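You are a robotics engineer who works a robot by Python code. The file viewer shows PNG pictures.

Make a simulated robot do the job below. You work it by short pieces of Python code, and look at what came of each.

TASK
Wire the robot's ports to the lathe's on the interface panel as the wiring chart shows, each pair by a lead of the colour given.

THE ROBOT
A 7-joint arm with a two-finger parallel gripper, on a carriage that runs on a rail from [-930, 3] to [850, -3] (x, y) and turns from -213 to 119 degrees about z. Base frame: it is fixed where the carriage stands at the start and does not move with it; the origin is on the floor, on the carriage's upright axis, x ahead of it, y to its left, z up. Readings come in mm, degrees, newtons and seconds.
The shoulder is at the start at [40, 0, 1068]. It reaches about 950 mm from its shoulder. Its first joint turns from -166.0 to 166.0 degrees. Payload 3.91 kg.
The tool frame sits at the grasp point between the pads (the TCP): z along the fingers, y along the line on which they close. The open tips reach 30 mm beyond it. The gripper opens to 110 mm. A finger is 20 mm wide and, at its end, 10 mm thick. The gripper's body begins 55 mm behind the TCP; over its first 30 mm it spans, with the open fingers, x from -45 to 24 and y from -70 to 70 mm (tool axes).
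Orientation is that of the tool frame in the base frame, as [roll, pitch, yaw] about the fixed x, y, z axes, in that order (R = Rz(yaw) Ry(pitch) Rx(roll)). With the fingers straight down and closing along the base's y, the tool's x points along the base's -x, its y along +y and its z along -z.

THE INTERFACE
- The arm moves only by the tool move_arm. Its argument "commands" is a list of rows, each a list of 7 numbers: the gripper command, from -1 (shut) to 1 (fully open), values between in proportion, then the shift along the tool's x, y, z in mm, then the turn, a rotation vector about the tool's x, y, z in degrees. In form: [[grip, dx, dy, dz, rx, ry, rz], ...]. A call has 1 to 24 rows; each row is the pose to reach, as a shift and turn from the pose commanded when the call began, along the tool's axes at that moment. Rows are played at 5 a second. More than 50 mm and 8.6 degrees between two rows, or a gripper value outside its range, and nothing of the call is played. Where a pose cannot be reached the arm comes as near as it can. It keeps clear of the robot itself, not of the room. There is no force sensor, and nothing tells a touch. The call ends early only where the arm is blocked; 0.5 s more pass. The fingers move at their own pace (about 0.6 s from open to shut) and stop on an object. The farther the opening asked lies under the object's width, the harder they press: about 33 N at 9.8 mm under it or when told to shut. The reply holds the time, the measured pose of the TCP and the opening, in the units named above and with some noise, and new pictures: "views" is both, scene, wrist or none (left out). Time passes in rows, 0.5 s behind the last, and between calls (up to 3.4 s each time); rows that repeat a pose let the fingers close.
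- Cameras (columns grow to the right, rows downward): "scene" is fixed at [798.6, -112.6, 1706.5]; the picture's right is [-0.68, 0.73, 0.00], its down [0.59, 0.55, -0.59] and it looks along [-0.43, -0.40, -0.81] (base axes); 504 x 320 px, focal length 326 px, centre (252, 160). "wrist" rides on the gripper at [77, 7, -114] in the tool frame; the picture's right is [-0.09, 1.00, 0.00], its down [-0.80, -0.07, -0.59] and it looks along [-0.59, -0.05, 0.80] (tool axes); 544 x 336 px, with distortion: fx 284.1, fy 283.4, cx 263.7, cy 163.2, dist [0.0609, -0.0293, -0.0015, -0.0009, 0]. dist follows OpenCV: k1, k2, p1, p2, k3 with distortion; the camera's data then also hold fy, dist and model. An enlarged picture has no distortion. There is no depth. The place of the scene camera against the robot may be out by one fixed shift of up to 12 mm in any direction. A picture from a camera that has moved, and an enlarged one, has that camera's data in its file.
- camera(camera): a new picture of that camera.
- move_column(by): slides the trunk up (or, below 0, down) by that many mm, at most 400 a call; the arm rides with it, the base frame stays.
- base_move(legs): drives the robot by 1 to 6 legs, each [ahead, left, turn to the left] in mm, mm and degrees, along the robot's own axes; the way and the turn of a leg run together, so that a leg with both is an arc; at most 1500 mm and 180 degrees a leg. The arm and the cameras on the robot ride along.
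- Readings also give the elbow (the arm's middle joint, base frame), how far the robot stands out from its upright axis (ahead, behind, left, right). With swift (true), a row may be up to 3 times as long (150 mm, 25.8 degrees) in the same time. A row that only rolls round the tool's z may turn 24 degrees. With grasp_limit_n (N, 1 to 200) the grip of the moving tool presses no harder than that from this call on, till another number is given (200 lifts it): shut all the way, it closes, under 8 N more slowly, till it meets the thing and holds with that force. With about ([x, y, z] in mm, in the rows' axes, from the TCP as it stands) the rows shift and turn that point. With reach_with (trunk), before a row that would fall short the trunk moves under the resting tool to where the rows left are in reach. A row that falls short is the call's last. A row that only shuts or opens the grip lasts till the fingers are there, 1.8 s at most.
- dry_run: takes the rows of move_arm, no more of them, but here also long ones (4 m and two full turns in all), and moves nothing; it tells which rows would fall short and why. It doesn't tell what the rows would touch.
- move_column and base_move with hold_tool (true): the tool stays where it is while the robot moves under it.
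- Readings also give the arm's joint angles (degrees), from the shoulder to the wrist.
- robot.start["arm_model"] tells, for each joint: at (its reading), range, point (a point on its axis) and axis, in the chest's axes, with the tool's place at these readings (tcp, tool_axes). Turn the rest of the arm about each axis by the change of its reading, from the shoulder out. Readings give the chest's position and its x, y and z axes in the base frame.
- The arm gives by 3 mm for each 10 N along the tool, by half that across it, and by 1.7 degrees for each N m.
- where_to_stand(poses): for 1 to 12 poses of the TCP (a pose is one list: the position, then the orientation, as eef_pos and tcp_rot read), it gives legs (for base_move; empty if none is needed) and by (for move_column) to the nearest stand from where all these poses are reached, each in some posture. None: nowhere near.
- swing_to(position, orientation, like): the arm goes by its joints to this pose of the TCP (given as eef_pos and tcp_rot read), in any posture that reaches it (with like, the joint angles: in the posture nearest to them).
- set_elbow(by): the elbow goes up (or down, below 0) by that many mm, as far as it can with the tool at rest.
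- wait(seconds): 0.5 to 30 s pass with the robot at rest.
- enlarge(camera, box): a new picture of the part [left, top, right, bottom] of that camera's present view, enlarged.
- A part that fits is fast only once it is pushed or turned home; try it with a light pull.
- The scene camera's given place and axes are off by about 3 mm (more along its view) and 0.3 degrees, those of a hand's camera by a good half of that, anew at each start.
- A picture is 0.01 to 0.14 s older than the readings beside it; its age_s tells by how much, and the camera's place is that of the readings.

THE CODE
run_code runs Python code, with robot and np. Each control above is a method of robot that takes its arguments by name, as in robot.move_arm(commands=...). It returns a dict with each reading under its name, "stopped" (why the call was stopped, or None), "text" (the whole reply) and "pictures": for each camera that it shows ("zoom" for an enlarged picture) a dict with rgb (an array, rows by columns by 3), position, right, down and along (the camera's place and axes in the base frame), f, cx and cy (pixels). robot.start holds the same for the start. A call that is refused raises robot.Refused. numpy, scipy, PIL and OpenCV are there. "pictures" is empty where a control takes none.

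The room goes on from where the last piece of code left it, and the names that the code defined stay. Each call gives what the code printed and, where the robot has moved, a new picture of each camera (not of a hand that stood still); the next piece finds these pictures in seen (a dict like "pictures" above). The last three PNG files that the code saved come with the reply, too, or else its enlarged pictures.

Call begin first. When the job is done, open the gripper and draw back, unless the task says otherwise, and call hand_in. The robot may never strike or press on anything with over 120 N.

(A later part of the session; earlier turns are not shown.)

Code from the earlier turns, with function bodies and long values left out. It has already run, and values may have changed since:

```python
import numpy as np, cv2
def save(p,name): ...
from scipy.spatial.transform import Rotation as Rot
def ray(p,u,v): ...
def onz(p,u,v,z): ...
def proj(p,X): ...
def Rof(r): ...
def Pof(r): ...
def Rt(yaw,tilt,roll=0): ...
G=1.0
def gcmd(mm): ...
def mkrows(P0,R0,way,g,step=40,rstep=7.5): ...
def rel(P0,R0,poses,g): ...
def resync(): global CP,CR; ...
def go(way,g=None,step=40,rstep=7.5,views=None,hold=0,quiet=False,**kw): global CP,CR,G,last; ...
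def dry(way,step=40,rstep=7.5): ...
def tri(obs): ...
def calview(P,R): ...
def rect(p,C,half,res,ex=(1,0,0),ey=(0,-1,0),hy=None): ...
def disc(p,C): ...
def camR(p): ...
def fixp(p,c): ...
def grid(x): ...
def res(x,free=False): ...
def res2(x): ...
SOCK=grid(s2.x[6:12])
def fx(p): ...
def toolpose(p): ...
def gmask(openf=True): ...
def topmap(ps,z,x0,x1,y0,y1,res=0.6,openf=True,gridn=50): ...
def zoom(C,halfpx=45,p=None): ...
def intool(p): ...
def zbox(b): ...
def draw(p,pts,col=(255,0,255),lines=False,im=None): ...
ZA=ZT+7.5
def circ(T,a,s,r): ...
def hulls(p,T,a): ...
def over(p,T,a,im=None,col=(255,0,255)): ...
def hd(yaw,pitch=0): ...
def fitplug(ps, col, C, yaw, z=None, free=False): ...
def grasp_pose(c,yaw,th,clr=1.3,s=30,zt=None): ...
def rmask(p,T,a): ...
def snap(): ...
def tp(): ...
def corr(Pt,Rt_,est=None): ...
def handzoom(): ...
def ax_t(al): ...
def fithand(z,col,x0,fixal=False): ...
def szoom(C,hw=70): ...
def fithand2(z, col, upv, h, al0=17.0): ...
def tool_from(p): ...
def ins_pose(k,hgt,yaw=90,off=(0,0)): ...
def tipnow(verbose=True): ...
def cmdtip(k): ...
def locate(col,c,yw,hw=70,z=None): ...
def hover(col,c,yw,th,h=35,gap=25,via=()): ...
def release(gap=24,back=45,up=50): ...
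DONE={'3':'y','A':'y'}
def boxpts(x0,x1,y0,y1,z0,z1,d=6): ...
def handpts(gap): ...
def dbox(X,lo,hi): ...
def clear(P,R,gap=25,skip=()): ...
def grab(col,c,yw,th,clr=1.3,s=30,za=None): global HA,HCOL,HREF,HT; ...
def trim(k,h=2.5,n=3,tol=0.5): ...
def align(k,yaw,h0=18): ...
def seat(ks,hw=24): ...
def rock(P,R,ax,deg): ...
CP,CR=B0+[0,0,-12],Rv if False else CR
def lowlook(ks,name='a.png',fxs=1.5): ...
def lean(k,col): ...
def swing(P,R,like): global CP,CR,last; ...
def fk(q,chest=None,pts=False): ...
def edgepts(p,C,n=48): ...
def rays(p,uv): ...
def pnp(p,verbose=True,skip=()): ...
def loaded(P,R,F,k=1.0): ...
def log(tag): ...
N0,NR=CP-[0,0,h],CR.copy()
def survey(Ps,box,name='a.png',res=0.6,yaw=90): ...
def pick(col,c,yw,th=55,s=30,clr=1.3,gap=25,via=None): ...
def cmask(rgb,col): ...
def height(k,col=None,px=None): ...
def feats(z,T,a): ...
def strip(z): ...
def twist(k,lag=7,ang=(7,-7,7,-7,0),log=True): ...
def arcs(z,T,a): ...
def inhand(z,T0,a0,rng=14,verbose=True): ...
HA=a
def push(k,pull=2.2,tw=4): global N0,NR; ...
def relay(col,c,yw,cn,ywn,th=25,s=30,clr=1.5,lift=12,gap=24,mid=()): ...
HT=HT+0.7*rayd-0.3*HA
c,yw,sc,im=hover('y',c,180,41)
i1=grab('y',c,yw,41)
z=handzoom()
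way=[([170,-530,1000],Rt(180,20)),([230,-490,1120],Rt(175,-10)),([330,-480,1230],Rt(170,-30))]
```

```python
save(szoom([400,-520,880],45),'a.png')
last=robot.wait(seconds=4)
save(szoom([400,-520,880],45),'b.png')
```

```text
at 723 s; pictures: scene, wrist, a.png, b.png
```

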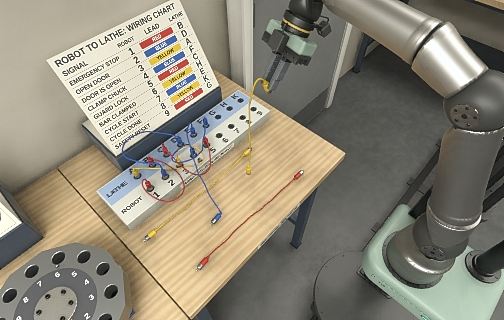

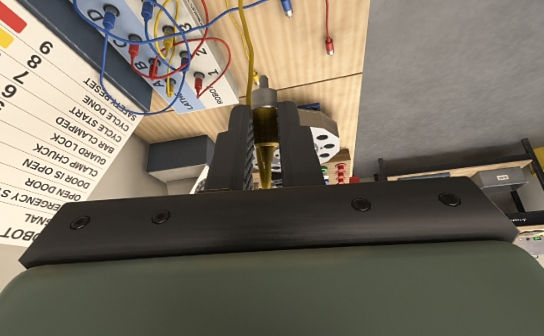

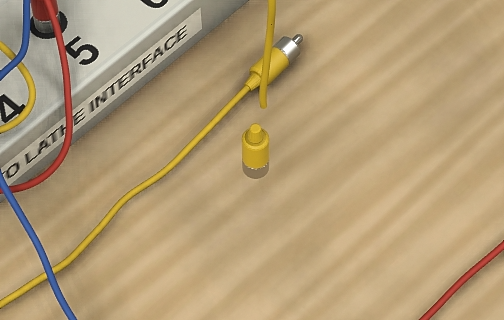

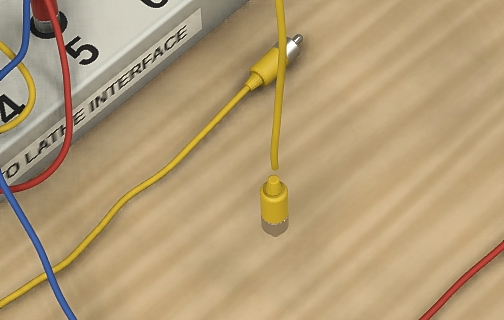

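```python
go([([365,-480,1215],Rt(170,-30)),([365,-480,1150],Rt(170,-30))],step=7,hold=5,quiet=True)
go([([280,-485,1090],Rt(170,-30)),([170,-490,1010],Rt(170,-35))],step=12,hold=2,views='both',quiet=True); save(szoom([380,-530,880],80),'a.png')
P,R=ins_pose('6',25,135); print(clear(*ins_pose('6',-9,135)))
go([([260,-570,1020],Rt(150,-42)),(P+[-30,25,35],R),(P,R)],step=15,rstep=5,hold=2,views='both')
save(szoom([400,-580,890],85),'b.png')
```

```text
[(8.3, 'tips', 'panel'), (23.2, 'fing', 'panel'), (29.0, 'tips', 'p5')]
at [ 334.1 -656.8  955.7] err [0.79 0.72 1.16] 0.25 gap 13.5 J [85.8, 33.1, -10.0, 94.4, 74.2, 41.4, -103.0]
at 740 s; pictures: scene, wrist, a.png, b.png
```

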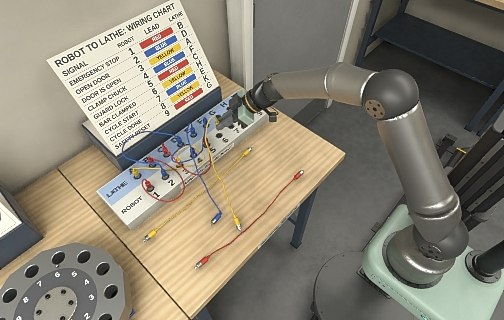

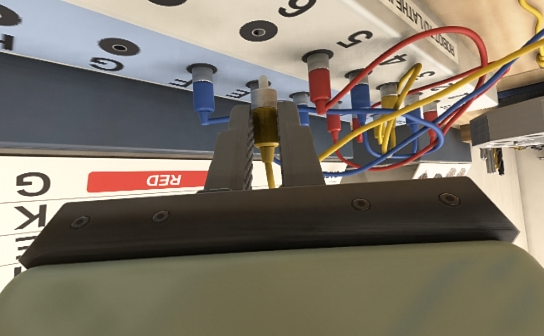

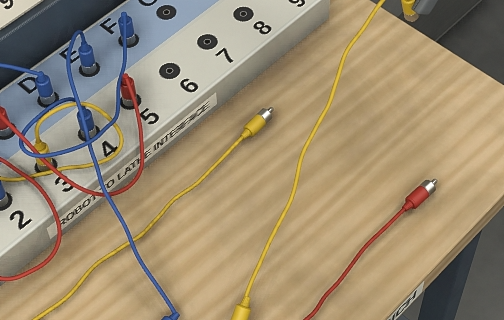

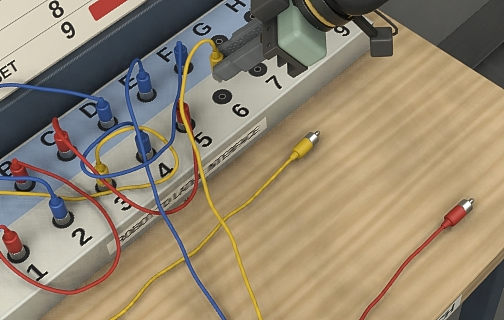

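```python
HT[1]=0.25; z=handzoom(); inhand(z,HT,HA); i0=over(z,HT,HA)
i1=align('6',135); save(np.hstack([i0,i1]),'a.png')
im=push('6'); save(np.hstack([i0,i1,im]),'a.png')
```

```text
inhand pitch -1.5 slip -0.15 score 1.36 [0.3  0.24 0.37 0.39 0.36] alt -4.5 1.18
tip [1.25 0.11 4.39]
tip [-0.08  0.18  3.33]
pnp 456F7G 212 [-0.12 -0.65  0.78  0.05  0.12  0.03  0.05] med 0.10
 d3:(-0.5,-0.2,-1.57) d8:(-0.4,0.1,-4.71) d11:(-0.4,0.2,-8.25) d13:(-0.2,0.5,-8.35) d15:(-0.3,0.5,-8.35) d18:(-0.2,0.3,-8.40)
 pulled [ 0.05  0.64 -8.48]
 height (11.4, 0.05, 9)
at 755 s; pictures: scene, wrist, a.png
```

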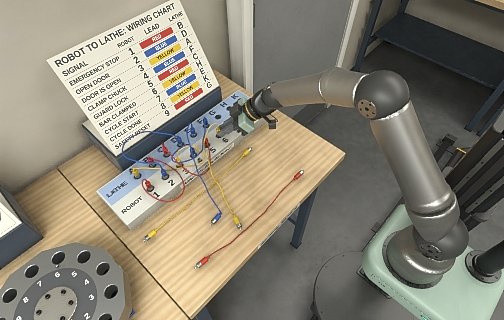

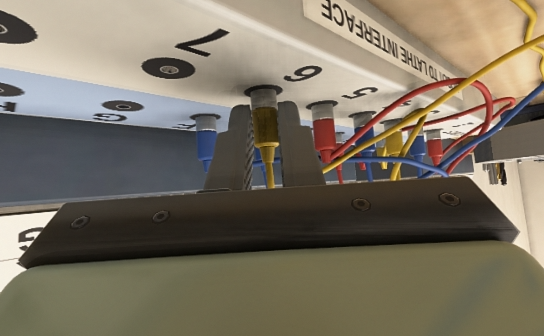

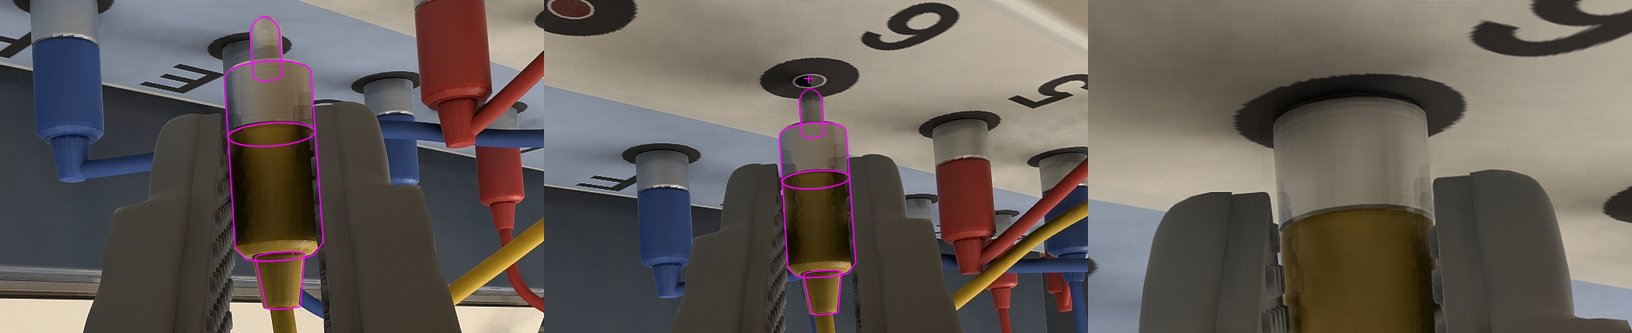

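```python
DONE['6']='y'
p=release(gap=23,back=40,up=60)
go([([250,-540,1030],Rt(120,-15))],quiet=True)
save(szoom([420,-600,890],90),'b.png')
SV=survey([[300,-560,1030],[300,-440,1030],[520,-440,1030],[540,-540,1060]],(200,790,-640,-330),res=0.6)
```

```text
at 765 s; pictures: scene, wrist, b.png, a.png
```

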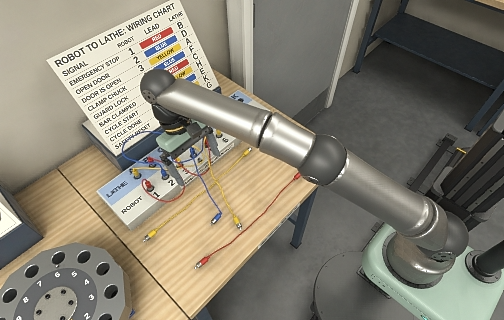

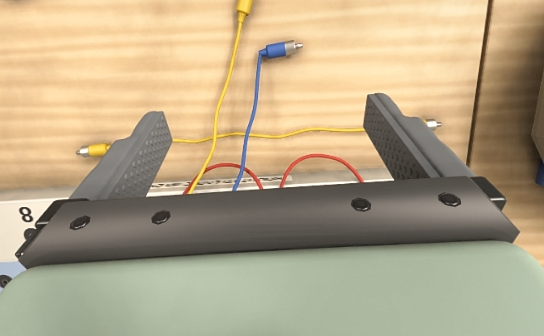

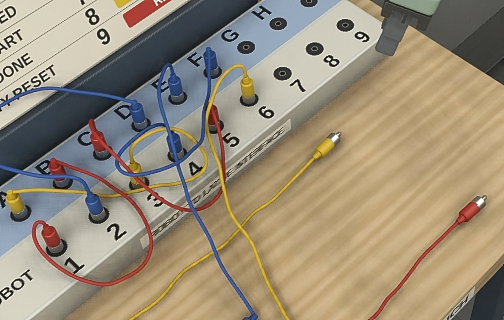

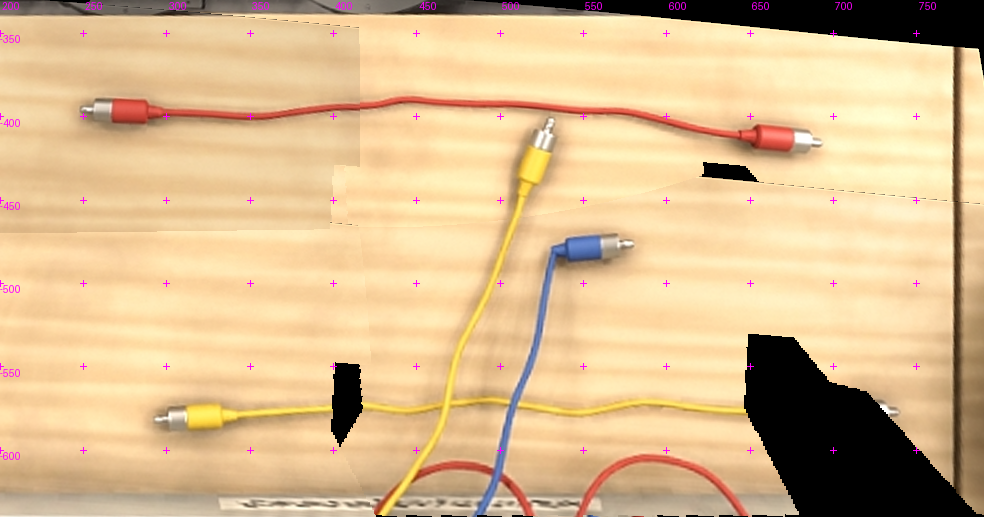

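```python
go(([540,-490,1040],Rt(40,25)),g=gcmd(24),quiet=True)
ims=pick('b',[551,-478],5,th=55,s=29.5,gap=24)
z=handzoom(); inhand(z,HT,HA); save(np.hstack(ims),'a.png')
P,R=ins_pose('7',25,140); print(clear(*ins_pose('7',-9,140)))
go([([520,-520,1010],Rt(30,25)),([440,-570,1100],Rt(75,-10)),([330,-590,1100],Rt(120,-30)),(P+[-30,35,70],R),(P+[-10,10,15],R),(P,R)],step=20,rstep=5,hold=2,views='both')
save(szoom([400,-640,910],80),'b.png')
```

```text
[(21.4, 'house', 'bench'), (38.6, 'rail', 'bench'), (49.2, 'body', 'bench')]
plug [ 550.87 -479.93  848.1 ] yaw 6.0 score 0.95
plug [ 549.79 -478.39  848.1 ] yaw 6.3 score 0.91
grab err [-0.64 -0.43  0.57] [-0.66 -0.34  0.57] gap 13.8 HT [10.87  0.01 49.55] sc 0.88 [16.72  0.01]
inhand pitch 1.0 slip -0.30 score 1.51 [0.35 0.32 0.38 0.38 0.39] alt 4.0 1.35
[(7.5, 'tips', 'panel'), (26.8, 'fing', 'panel'), (30.2, 'tips', 'p6')]
at [ 280.8 -660.8  958.2] err [1.91 0.67 1.42] 0.27 gap 13.8 J [85.2, 36.8, -17.0, 82.8, 52.5, 53.1, -87.5]
at 783 s; pictures: scene, wrist, a.png, b.png
```

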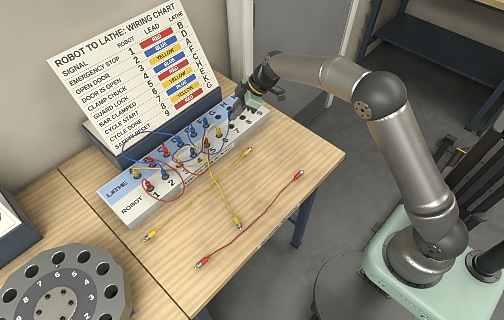

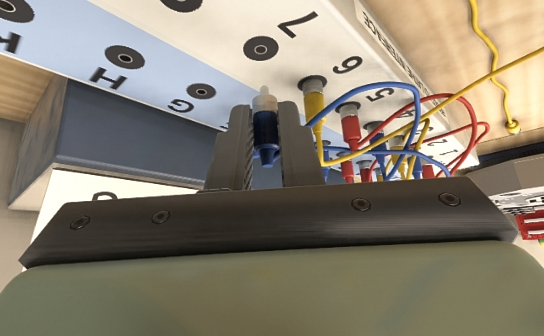

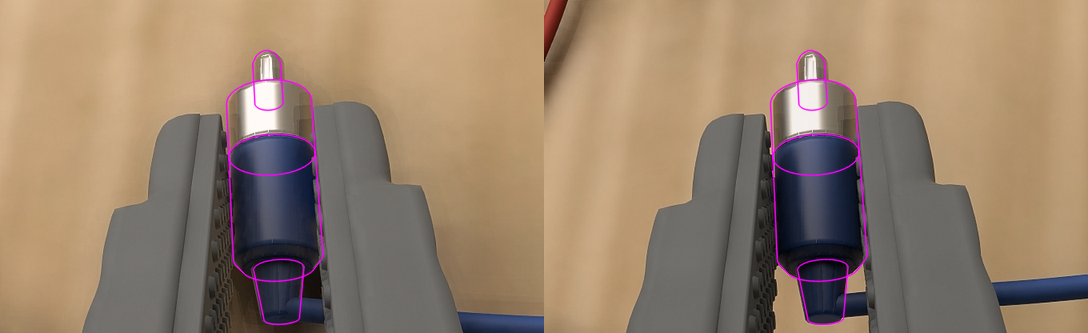

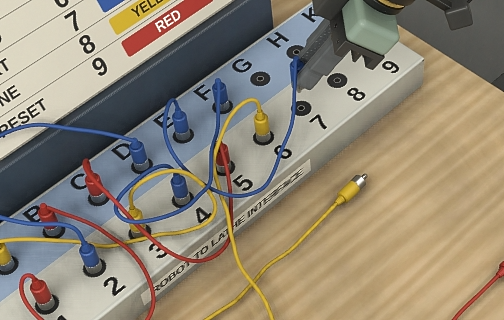

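```python
z=handzoom(); inhand(z,HT,HA); i0=over(z,HT,HA)
i1=align('7',140); save(np.hstack([i0,i1]),'a.png')
im=push('7'); save(np.hstack([i0,i1,im]),'a.png')
```

```text
inhand pitch -0.5 slip -0.15 score 1.42 [0.37 0.26 0.38 0.31 0.37] alt 2.5 1.09
tip [-0.15  1.    2.97]
tip [0.02 0.34 3.37]
pnp 14D567G8H 270 [-0.44 -0.08  1.05 -0.03  0.08  0.12  0.07] med 0.07
!!! STOP None [-0.03  0.68 12.39] 0.9245087423150748
t: 795.1
eef_pos: [279.1, -661.3, 924.8]
tcp_rot: [-179.7, 36.0, 140.3]
finger_gap: 13.7
joint angles: [86.1, 39.2, -15.8, 84.7, 55.7, 50.1, -92.3]
elbow: [268.8, -269.8, 1249.2]
joints allow a turn about the tool's z of: [270.0, -140.0]
trunk travel left (down, up): [-423.0, 167.0]
robot x, y, heading: [219.1, 0.5, -0.7]
stands out: [841.0, 1361.0, 222.0, 694.0]
chest position: [221.2, 0.6, 977.4]
chest axes: [[1.0, -0.0098, 0.0001], [0.0098, 1.0, -0.0012], [-0.0001, 0.0012, 1.0]]
Traceback (most recent call last):
  File "code118", line 4, in <module>
    im=push('7'); save(np.hstack([i0,i1,im]),'a.png')
  File "code95", line 8, in push
    go([at(d)]+([at(d,tw),at(d,-tw),at(d)] if t and tw else []),step=2,rstep=2,hold=1,quiet=True); Pe,Re,T,A,x=tipnow(False); e=T-SOCK[k]; s+=' d%.0f:(%.1f,%.1f,%.2f)'%(d,*e)
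    ~~^^^^^^^^^^^^^^^^^^^^^^^^^^^^^^^^^^^^^^^^^^^^^^^^^^^^^^^^^^^^^^^^^^^^^^^^^^^^^^^^^^^^^^^^^^^
  File "code5", line 39, in go
    print('!!! STOP',last['stopped'],e,er); print(last['text']); resync(); raise RuntimeError('stopped')
                                                                           ^^^^^^^^^^^^^^^^^^^^^^^^^^^^^
RuntimeError: stopped
at 795 s; pictures: scene, wrist, a.png
```

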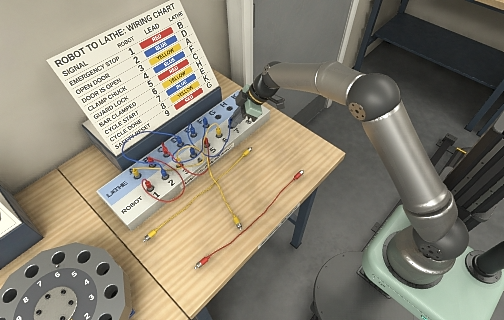

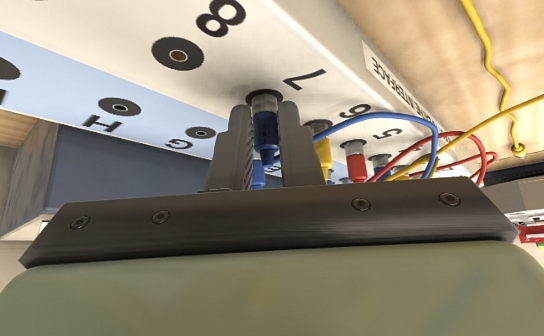

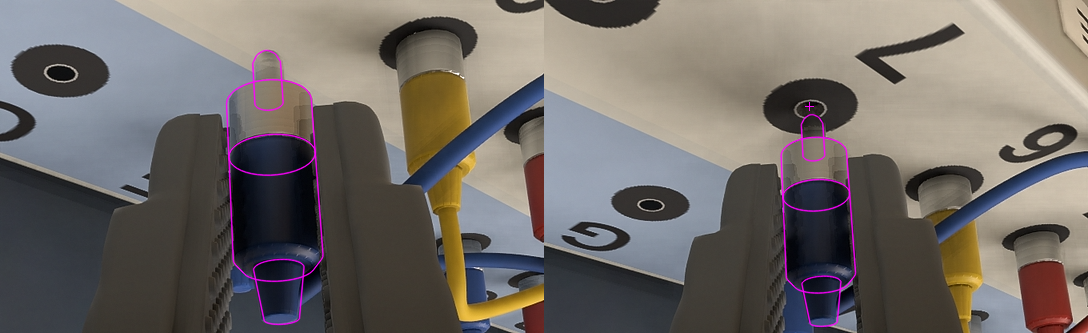

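```python
CP,CR=N0-[0,0,17.5],NR
e=tipnow()[2]-SOCK['7']; print(e)
go((N0+[0,0,e[2]+2.2],NR),step=3,hold=2,quiet=True); print('pulled',tipnow(False)[2]-SOCK['7'])
go((N0+[0,0,e[2]-0.3],NR),step=3,hold=1,quiet=True); print(height('7','b'))
save(zbox([220,72,310,128])['rgb'],'a.png')
# widen the guard a little for pushes
import inspect
_go=go
def go(way,g=None,step=40,rstep=7.5,views=None,hold=0,quiet=False,tol=12,**kw):
    global last,G,CP,CR
    if g is not None: G=g
    if isinstance(way,tuple): way=[way]
    poses=mkrows(CP,CR,way,G,step,rstep); poses+= [poses[-1]]*hold
    while poses:
        ch,poses=poses[:22],poses[22:]
        a=dict(commands=rel(CP,CR,ch,G),**kw)
        if views and not poses: a['views']=views
        last=robot.move_arm(**a); CP,CR=ch[-1]
        e=Pof(last)-CP; er=np.degrees(Rot.from_matrix(CR.T@Rof(last)).magnitude())
        if last['stopped'] or 'out of reach' in last['text'] or np.linalg.norm(e)>15 or er>5:
            print('!!! STOP',last['stopped'],e,er); print(last['text']); resync(); raise RuntimeError('stopped')
    if not quiet: print('at',Pof(last),'err',e,'%.2f'%er,'gap',last['finger_gap'],'J',last['joint angles'])
    return last
```

```text
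pnp 4567G8H 215 [-1.22 -0.03  0.27 -0.01 -0.08  0.02  0.09] med 0.09
[ 0.22 -0.2  -8.26]
pulled [ 0.2  -0.09 -8.11]
(14.57, 0.03, 2)
at 797 s; pictures: scene, wrist, a.png
```

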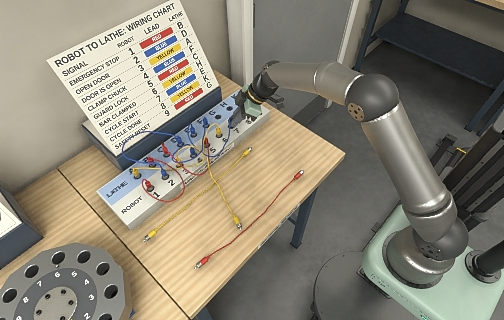

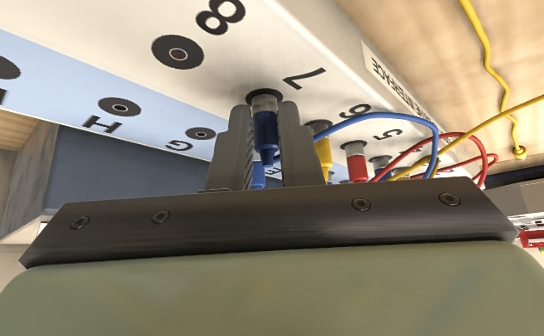

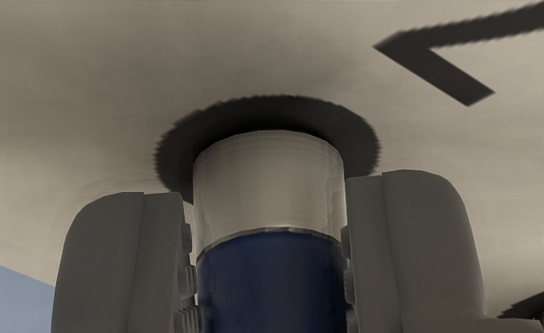

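```python
go((N0+[0,0,3],NR),step=2,hold=2,quiet=True)
z=handzoom(); inhand(z,HT,HA)
trim('7',n=4,tol=0.4)
im=push('7',tw=5); save(np.hstack([over(z,HT,HA),im]),'a.png')
```

```text
inhand pitch -11.0 slip -0.30 score 1.36 [0.39 0.27 0.32 0.26 0.38] alt -4.0 1.34
tip [-0.45 -0.48  3.36]
tip [-0.33 -0.34  1.95]
tip [0.43 0.43 1.87]
tip [-0.27  1.12  2.8 ]
tip [-0.37 -0.38  2.75]
 d3:(0.4,-0.2,-1.29) d8:(0.4,-0.2,-4.31) d11:(0.3,-0.2,-8.19) d13:(0.3,-0.1,-8.20) d15:(0.3,-0.2,-8.23) d18:(0.3,-0.2,-8.26)
 pulled [ 0.26 -0.14 -8.1 ]
 height (14.57, 0.08, 2)
at 814 s; pictures: scene, wrist, a.png
```

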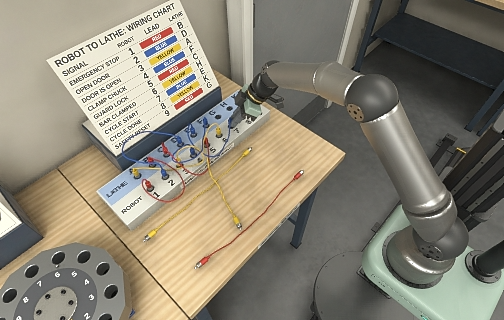

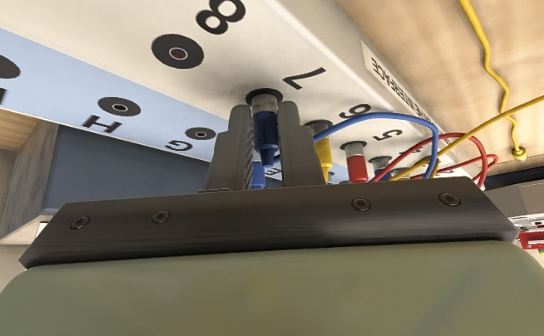

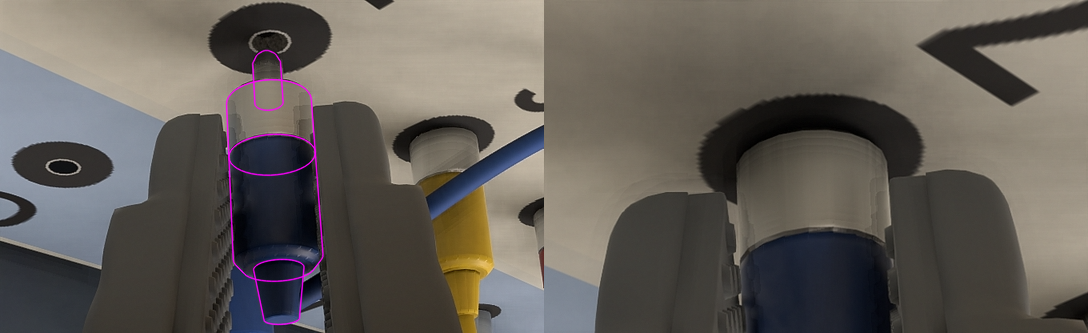

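```python
DONE['7']='b'
p=release(gap=23,back=40,up=60)
go([([230,-540,1040],Rt(150,-10)),([280,-420,1020],Rt(170,25))],g=gcmd(25),quiet=True)
save(szoom([400,-620,890],90),'b.png')
ims=pick('r',[277,-396],178)
z=handzoom(); inhand(z,HT,HA); save(np.hstack(ims),'a.png')
```

```text
[(21.4, 'house', 'bench'), (38.6, 'rail', 'bench'), (49.2, 'body', 'bench')]
plug [ 278.05 -396.18  848.1 ] yaw 177.8 score 0.94
plug [ 278.61 -395.04  848.1 ] yaw 177.8 score 0.91
grab err [-1.62 -0.13 -0.24] [-1.6  -0.15 -0.16] gap 13.4 HT [10.98 -0.05 48.52] sc 0.92 [15.98 -0.05]
inhand pitch 1.0 slip 0.15 score 1.48 [0.39 0.35 0.38 0.29 0.31] alt -2.0 1.36
at 826 s; pictures: scene, wrist, b.png, a.png
```

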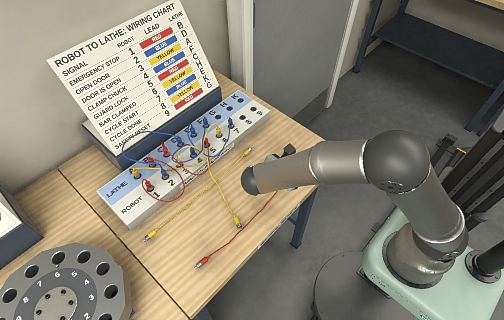

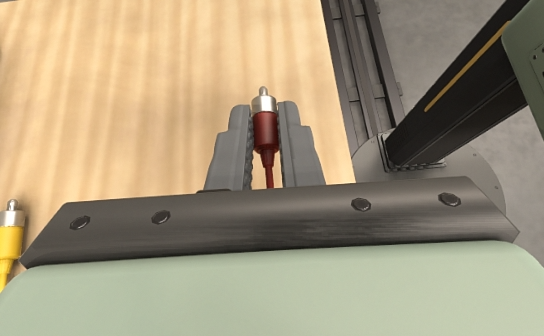

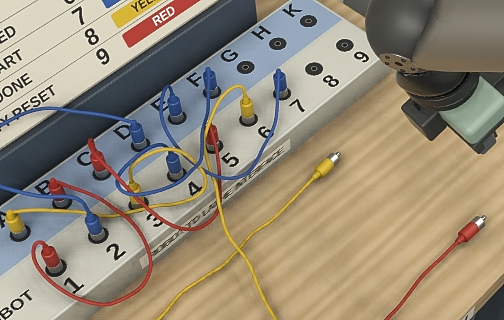

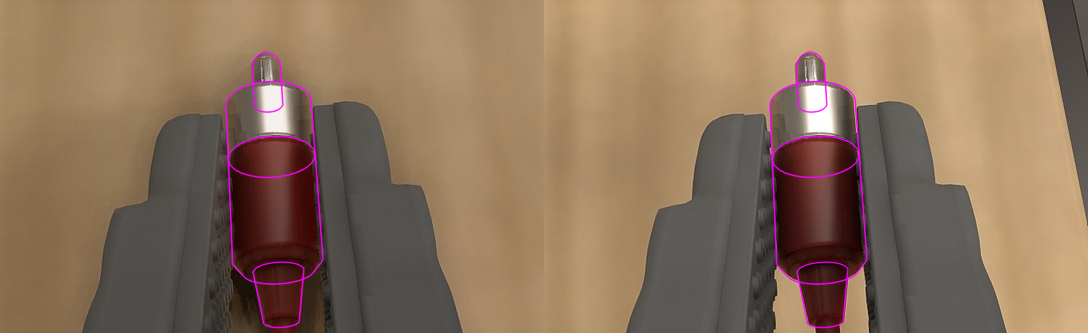

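```python
way=[([360,-400,1030],Rt(178,20)),([470,-405,1160],Rt(172,-15)),([520,-410,1250],Rt(165,-30))]
dry(way+[([170,-490,1250],Rt(165,-30))])
go(way,step=14,rstep=5,hold=3,views='both',quiet=True); save(szoom([560,-430,900],90),'a.png')
go([([500,-420,1260],Rt(165,-30)),([150,-495,1260],Rt(165,-30))],step=9,hold=8,views='both')
save(szoom([220,-490,900],90),'b.png')
```

```text
every row is in reach
at [ 150.1 -493.8 1261.4] err [0.1 1.2 1.4] 0.17 gap 13.4 J [90.5, 23.8, -39.4, 56.1, 46.0, 112.1, -99.1]
at 846 s; pictures: scene, wrist, a.png, b.png
```

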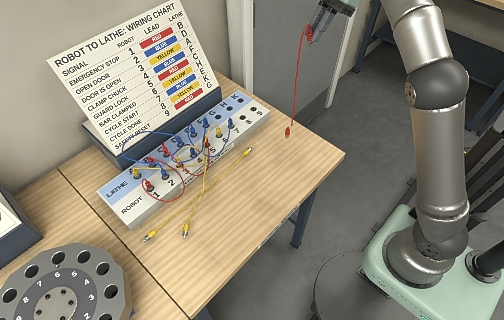

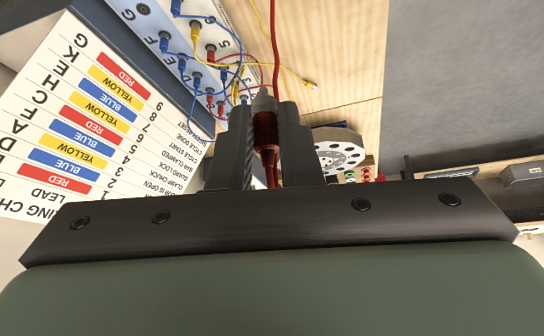

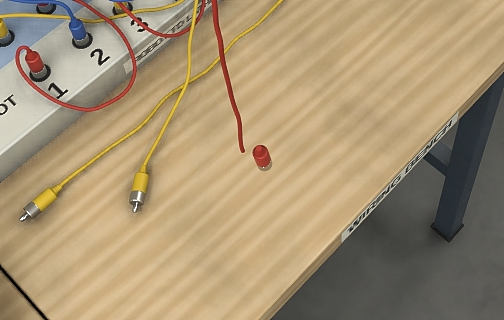

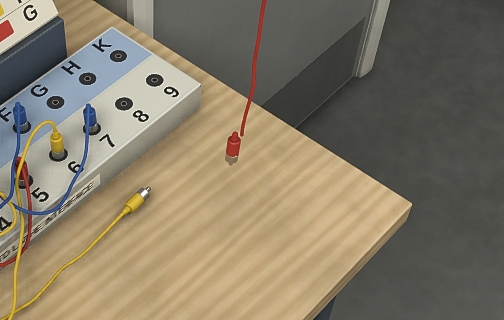

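```python
last=robot.wait(seconds=12)
go([([150,-495,1200],Rt(165,-30)),([150,-495,1150],Rt(165,-30))],step=6,hold=5,quiet=True); save(szoom([220,-490,880],80),'a.png')
P,R=ins_pose('G',25,155); print(clear(*ins_pose('G',-9,155)))
go([([230,-570,1100],Rt(160,-33)),([250,-660,1050],R),(P+[-25,5,45],R),(P+[-10,0,10],R),(P,R)],step=12,rstep=5,hold=2,views='both')
save(szoom([290,-600,890],90),'b.png')
```

```text
[(6.8, 'tips', 'panel'), (17.7, 'fing', 'p7'), (26.0, 'fing', 'panel')]
at [ 278.5 -730.   958.6] err [1.97 0.11 2.56] 0.35 gap 13.4 J [84.8, 55.3, -28.9, 51.8, 60.4, 75.9, -91.7]
at 874 s; pictures: scene, wrist, a.png, b.png
```

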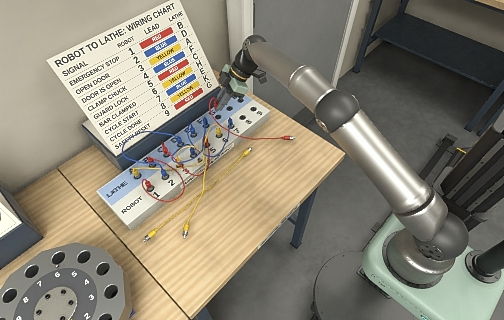

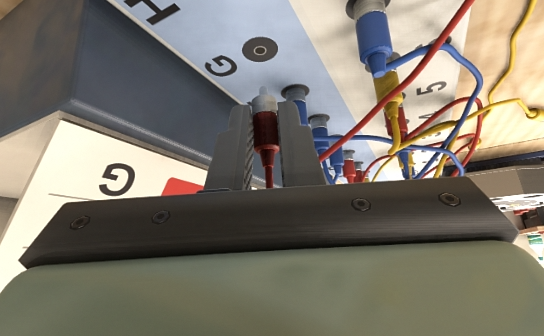

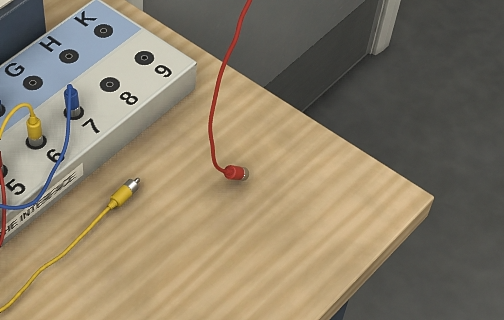

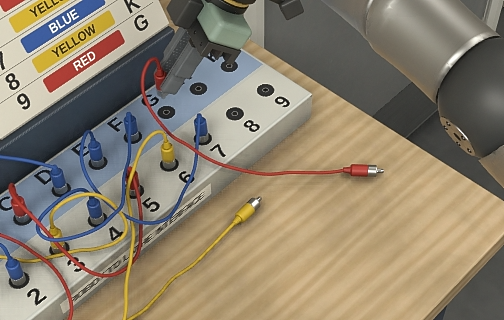

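```python
z=handzoom(); inhand(z,HT,HA); i0=over(z,HT,HA)
i1=align('G',155); save(np.hstack([i0,i1]),'a.png')
im=push('G'); save(np.hstack([i0,i1,im]),'a.png')
```

```text
inhand pitch -1.5 slip -0.30 score 1.36 [0.31 0.26 0.36 0.35 0.36] alt 1.5 1.14
tip [ 0.01 -0.03  3.56]
pnp EF7GH 130 [-0.32 -0.81  0.31  0.04  0.05 -0.1   0.14] med 0.09
 d3:(-0.3,0.1,-1.42) d8:(-0.2,0.2,-3.96) d11:(-0.3,0.2,-7.48) d13:(-0.4,0.2,-8.25) d15:(-0.3,0.2,-8.27) d18:(-0.3,0.2,-8.31)
 pulled [-0.35  0.3  -8.12]
 height (12.1, 0.05, 9)
at 888 s; pictures: scene, wrist, a.png
```

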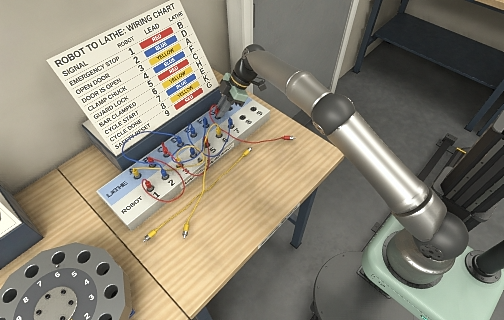

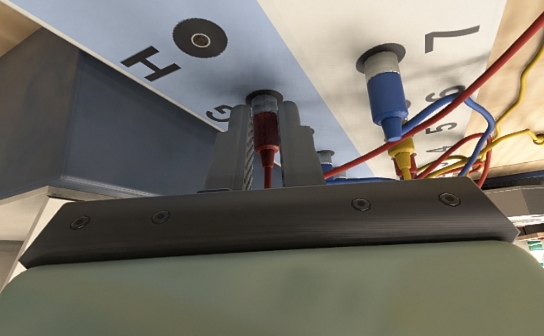

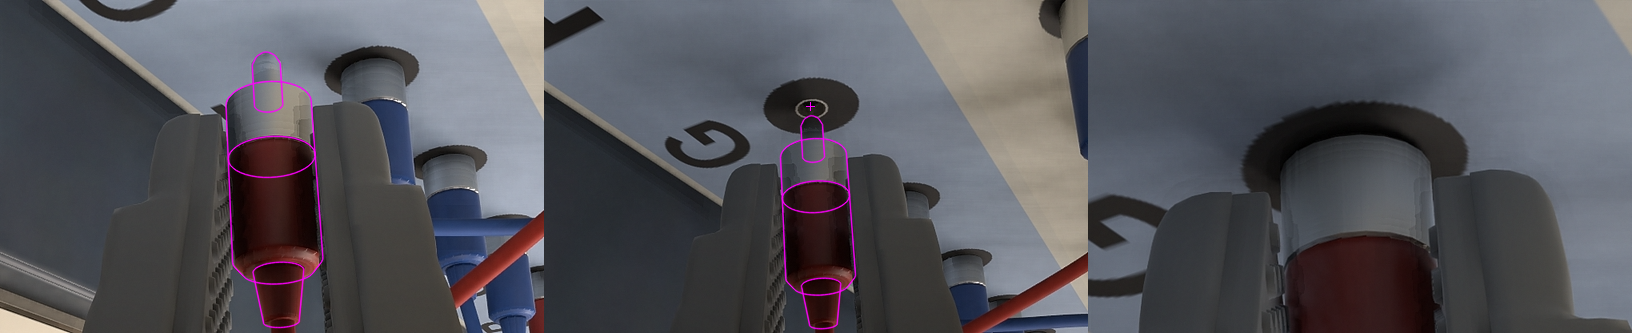

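```python
DONE['G']='r'
p=release(gap=23,back=40,up=70)
go([([190,-600,1060],Rt(135,-15))],quiet=True)
save(szoom([380,-600,890],100),'b.png')
SV=survey([[240,-540,1040],[430,-560,1070],[620,-540,1050]],(110,790,-640,-400),res=0.6)
```

```text
!!! STOP None [-47.   -3.7   4.9] 0.47281003823804746
t: 898.0
eef_pos: [573.0, -543.7, 1054.9]
tcp_rot: [179.9, -19.6, 89.8]
finger_gap: 109.8
joint angles: [64.4, 55.9, 8.7, 26.1, 3.2, 115.1, 32.1]
elbow: [406.7, -300.6, 1161.8]
out of reach, approached as far as the arm can: row 4 (row 4: joint 6 at its end (1 is at the shoulder); short by 10.0 mm and 0.0 degrees)
joints allow a turn about the tool's z of: [140.0, -210.0]
trunk travel left (down, up): [-423.0, 167.0]
robot x, y, heading: [219.1, 0.5, -0.7]
stands out: [841.0, 1361.0, 220.0, 672.0]
chest position: [219.5, -1.6, 978.2]
chest axes: [[1.0, -0.0098, 0.0], [0.0098, 1.0, -0.0001], [0.0, 0.0001, 1.0]]
Traceback (most recent call last):
  File "code125", line 6, in <module>
    SV=survey([[240,-540,1040],[430,-560,1070],[620,-540,1050]],(110,790,-640,-400),res=0.6)
  File "code63", line 5, in survey
    go((P,Rt(yaw,20)),g=1,hold=2,quiet=True); out.append(fx(snap()))
    ~~^^^^^^^^^^^^^^^^^^^^^^^^^^^^^^^^^^^^^^
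  File "code119", line 22, in go
    print('!!! STOP',last['stopped'],e,er); print(last['text']); resync(); raise RuntimeError('stopped')
                                                                           ^^^^^^^^^^^^^^^^^^^^^^^^^^^^^
RuntimeError: stopped
at 898 s; pictures: scene, wrist, b.png
```

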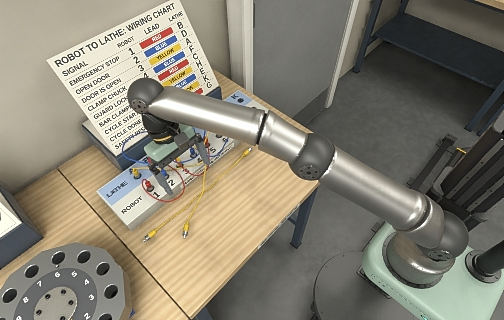

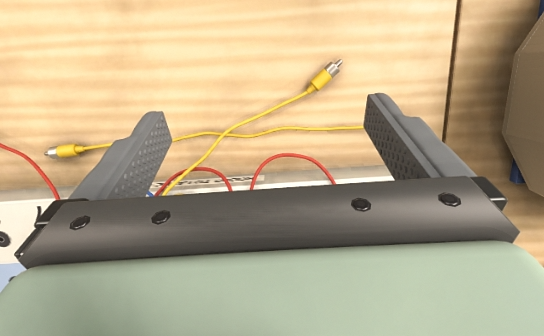

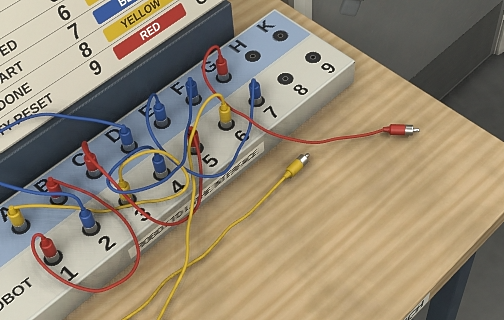

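```python
p=fx(snap()); c=onz(p,321,79,ZA); t=onz(p,341,60,ZA); yw=np.degrees(np.arctan2(*(t-c)[[1,0]])); print(c,yw)
go(([540,-500,1050],Rt(75,15)),g=gcmd(25),quiet=True)
last=robot.base_move(legs=[[190,0,0]],hold_tool=True); resync(); print(last['stopped'],last['robot x, y, heading'],last['joint angles'])
for th in (55,50,45): print(th,clear(*grasp_pose(c,yw,th)))
Pg,Rg=grasp_pose(c,yw,52); dry([(Pg+[0,0,110],Rt(yw,35)),(Pg+[0,0,35],Rg),(Pg,Rg)])
```

```text
[ 634.09 -518.55  848.1 ] 38.92052939497777
None [406.3, -1.1, -0.5] [85.4, 25.5, 5.5, 79.4, 3.8, 89.0, 23.9]
55 [(-0.0, 'rail', 'panel'), (4.8, 'body', 'panel'), (6.2, 'body', 'p2')]
50 [(4.6, 'rail', 'panel'), (10.0, 'body', 'p2'), (14.0, 'body', 'panel')]
45 [(9.6, 'rail', 'panel'), (19.2, 'body', 'p2'), (22.7, 'body', 'panel')]
every row is in reach
at 904 s; pictures: scene, wrist
```

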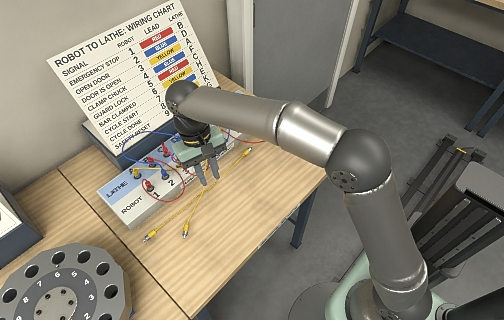

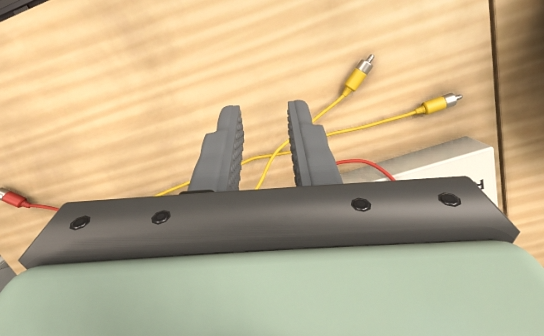

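```python
c,yw=relay('y',c,yw,np.array([560,-480.]),12,th=20,s=28)
```

```text
[(38.0, 'rail', 'panel'), (51.8, 'house', 'panel'), (56.7, 'body', 'p1')]
plug [ 634.7  -518.85  848.1 ] yaw 38.6 score 0.98
gap 13.8
plug [ 569.48 -478.02  848.1 ] yaw 36.1 score 0.98
at 914 s; pictures: scene, wrist, a.png
```

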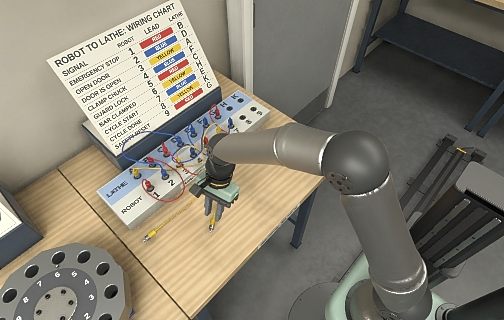

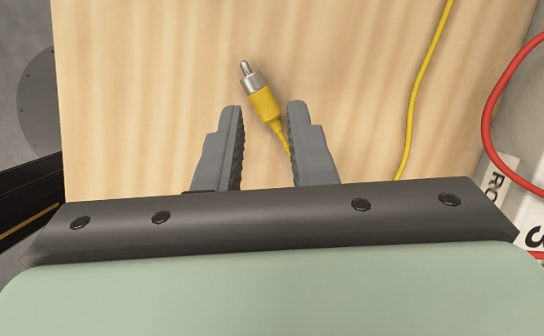

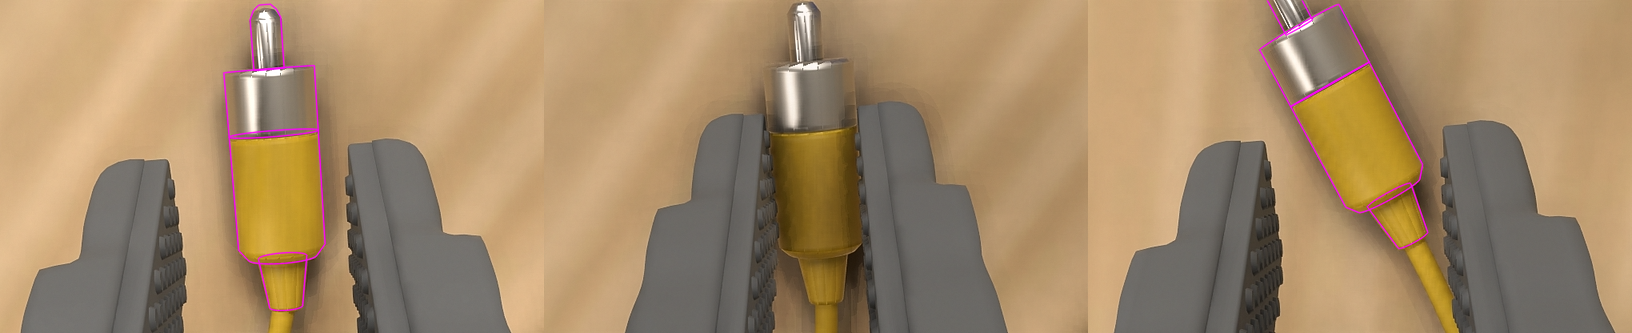

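```python
go((CP+[0,0,25],CR),quiet=True)
ims=pick('y',c,yw,th=55,s=30,gap=25,via=[(grasp_pose(c,yw,35)[0]+[0,0,60],Rt(yw,35))])
z=handzoom(); inhand(z,HT,HA); save(np.hstack(ims),'a.png')
go([([510,-510,1000],Rt(50,25)),([430,-560,1110],Rt(85,-10)),([360,-600,1180],Rt(115,-30))],step=18,rstep=5,hold=2,views='both')
save(szoom([360,-650,950],85),'b.png')
```

```text
[(21.4, 'house', 'bench'), (25.2, 'body', 'panel'), (32.0, 'rail', 'panel')]
plug [ 570.06 -478.14  848.1 ] yaw 35.7 score 0.98
plug [ 570.05 -477.32  848.1 ] yaw 35.6 score 0.94
grab err [-1.08 -0.73  0.91] [-1.09 -0.73  0.91] gap 13.5 HT [10.81 -0.02 49.99] sc 0.90 [17.03 -0.02]
inhand pitch 2.0 slip -0.15 score 1.53 [0.38 0.34 0.39 0.34 0.35] alt -1.0 1.46
at [ 359.  -599.3 1179.5] err [-1.   0.7 -0.5] 0.32 gap 13.5 J [110.3, 19.5, 8.7, 71.3, 16.8, 65.8, -42.0]
at 926 s; pictures: scene, wrist, a.png, b.png
```

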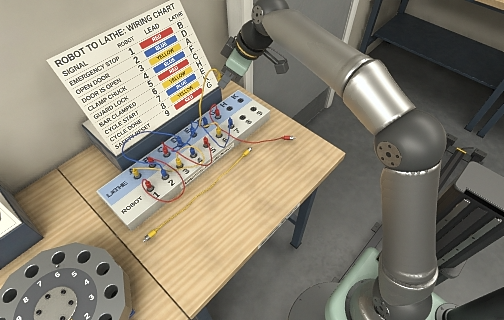

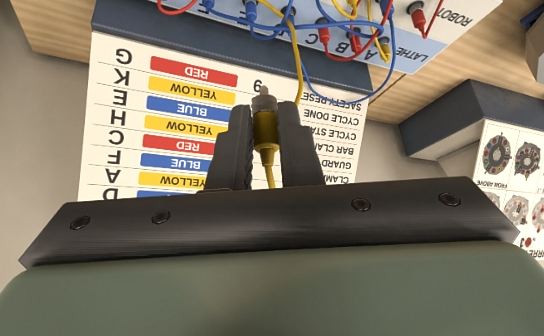

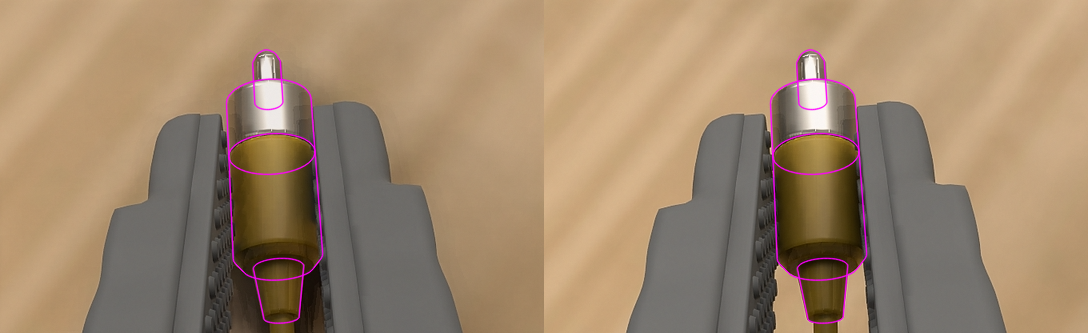

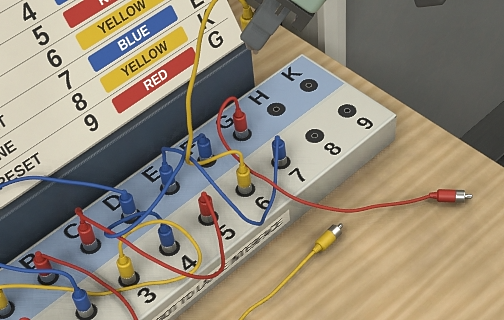

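```python
go(([310,-610,1150],Rt(125,-33)),step=15,quiet=True)
last=robot.base_move(legs=[[-230,0,0]],hold_tool=True); resync(); print(last['stopped'],last['robot x, y, heading'],last['joint angles'])
P,R=ins_pose('H',25,150); print(clear(*ins_pose('H',-9,150)))
way=[([240,-660,1090],Rt(145,-35)),(P+[-20,5,60],R),(P+[-10,0,12],R),(P,R)]; dry(way)
go(way,step=12,rstep=5,hold=2,views='both')
save(szoom([310,-660,920],80),'b.png')
```

```text
None [175.8, -3.2, -0.6] [97.0, 18.6, 14.0, 78.4, 14.2, 55.1, -35.5]
[(7.8, 'tips', 'panel'), (27.1, 'fing', 'panel'), (33.9, 'tips', 'pG')]
every row is in reach
at [ 221.7 -728.4  957.5] err [ 1.3  -0.57  0.41] 0.36 gap 13.5 J [106.2, 52.0, 18.8, 55.1, 19.8, 61.2, -74.4]
at 938 s; pictures: scene, wrist, b.png
```

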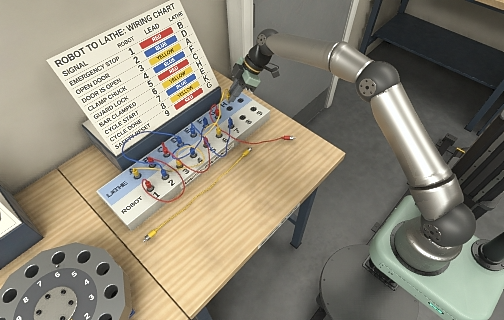

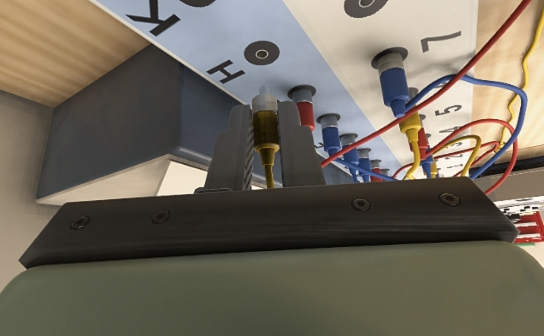

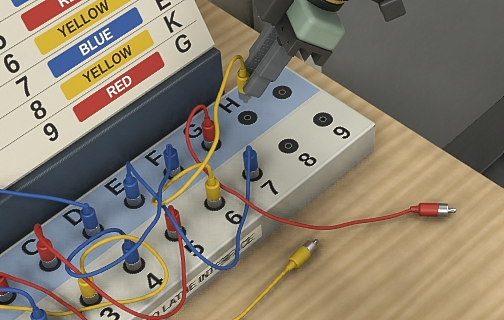

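```python
z=handzoom(); inhand(z,HT,HA); i0=over(z,HT,HA)
i1=align('H',150); save(np.hstack([i0,i1]),'a.png')
im=push('H'); save(np.hstack([i0,i1,im]),'a.png')
```

```text
inhand pitch -1.0 slip -0.30 score 1.26 [0.25 0.25 0.35 0.34 0.32] alt 2.0 1.04
tip [1.6  0.3  3.87]
tip [ 0.44 -0.8   3.31]
tip [-0.19 -0.02  3.31]
pnp CE6F7G8HK 234 [-1.22 -0.27  0.1   0.07  0.01  0.04  0.14] med 0.08
 d3:(-0.2,0.2,-1.57) d8:(-0.3,0.2,-4.60) d11:(-0.3,0.3,-8.49) d13:(-0.3,0.3,-8.51) d15:(-0.3,0.3,-8.48) d18:(-0.3,0.2,-8.50)
 pulled [-0.31  0.32 -8.47]
 height (11.55, 0.08, 9)
at 953 s; pictures: scene, wrist, a.png
```

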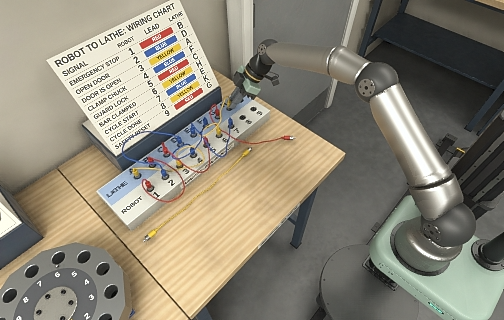

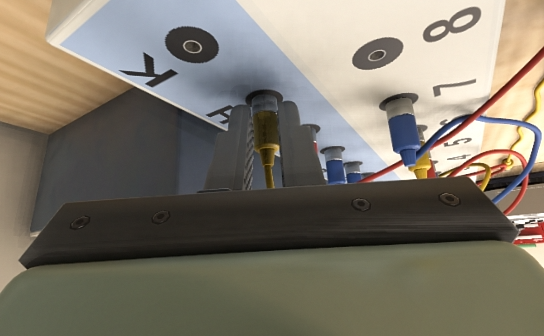

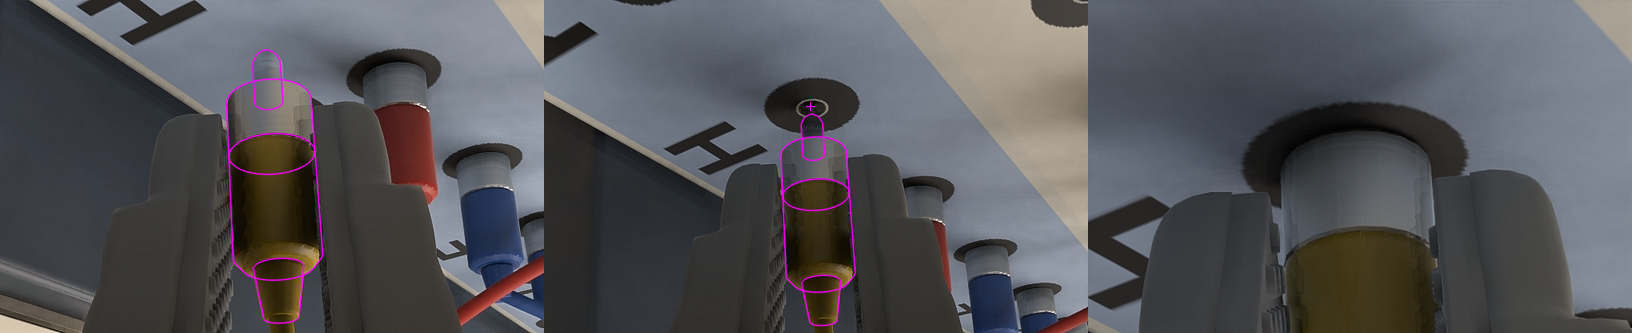

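```python
DONE['H']='y'
p=release(gap=23,back=40,up=70)
go([([150,-600,1060],Rt(145,-15)),([280,-540,1040],Rt(165,10))],g=gcmd(24),quiet=True)
save(szoom([330,-600,880],80),'b.png')
c=np.array([322,-580,ZA]); Pg,Rg=grasp_pose(c,182,12); print(clear(Pg,Rg))
go((Pg+[0,0,75],Rg),step=20,hold=2,views='both')
```

```text
[(14.4, 'fing', 'panel'), (15.8, 'rail', 'p6'), (22.3, 'tips', 'panel')]
at [ 333.9 -579.   947. ] err [ 1.53  0.64 -1.32] 0.00 gap 23.4 J [82.3, 36.8, 13.4, 77.9, -20.7, 70.7, -66.1]
at 960 s; pictures: scene, wrist, b.png
```

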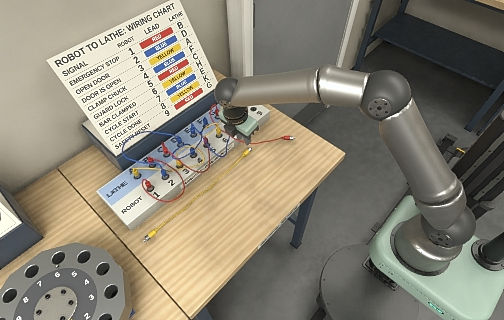

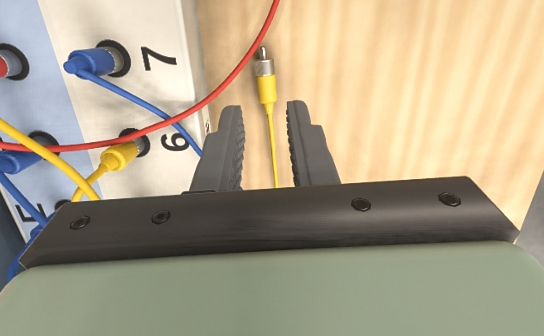

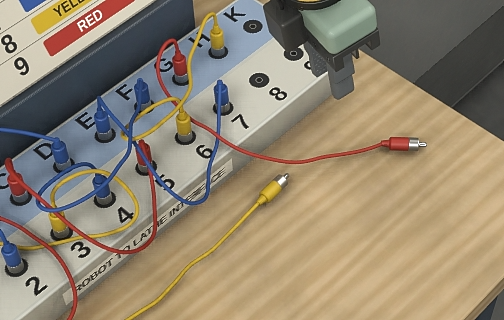

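```python
c,yw=relay('y',c,182,np.array([340,-495.]),168,th=12,s=30)
```

```text
[(14.9, 'fing', 'panel'), (15.8, 'rail', 'p6'), (22.8, 'tips', 'panel')]
plug [ 321.82 -579.51  848.1 ] yaw 183.3 score 0.98
gap 13.5
plug [ 337.88 -495.33  848.1 ] yaw 160.9 score 0.99
at 969 s; pictures: scene, wrist, a.png
```

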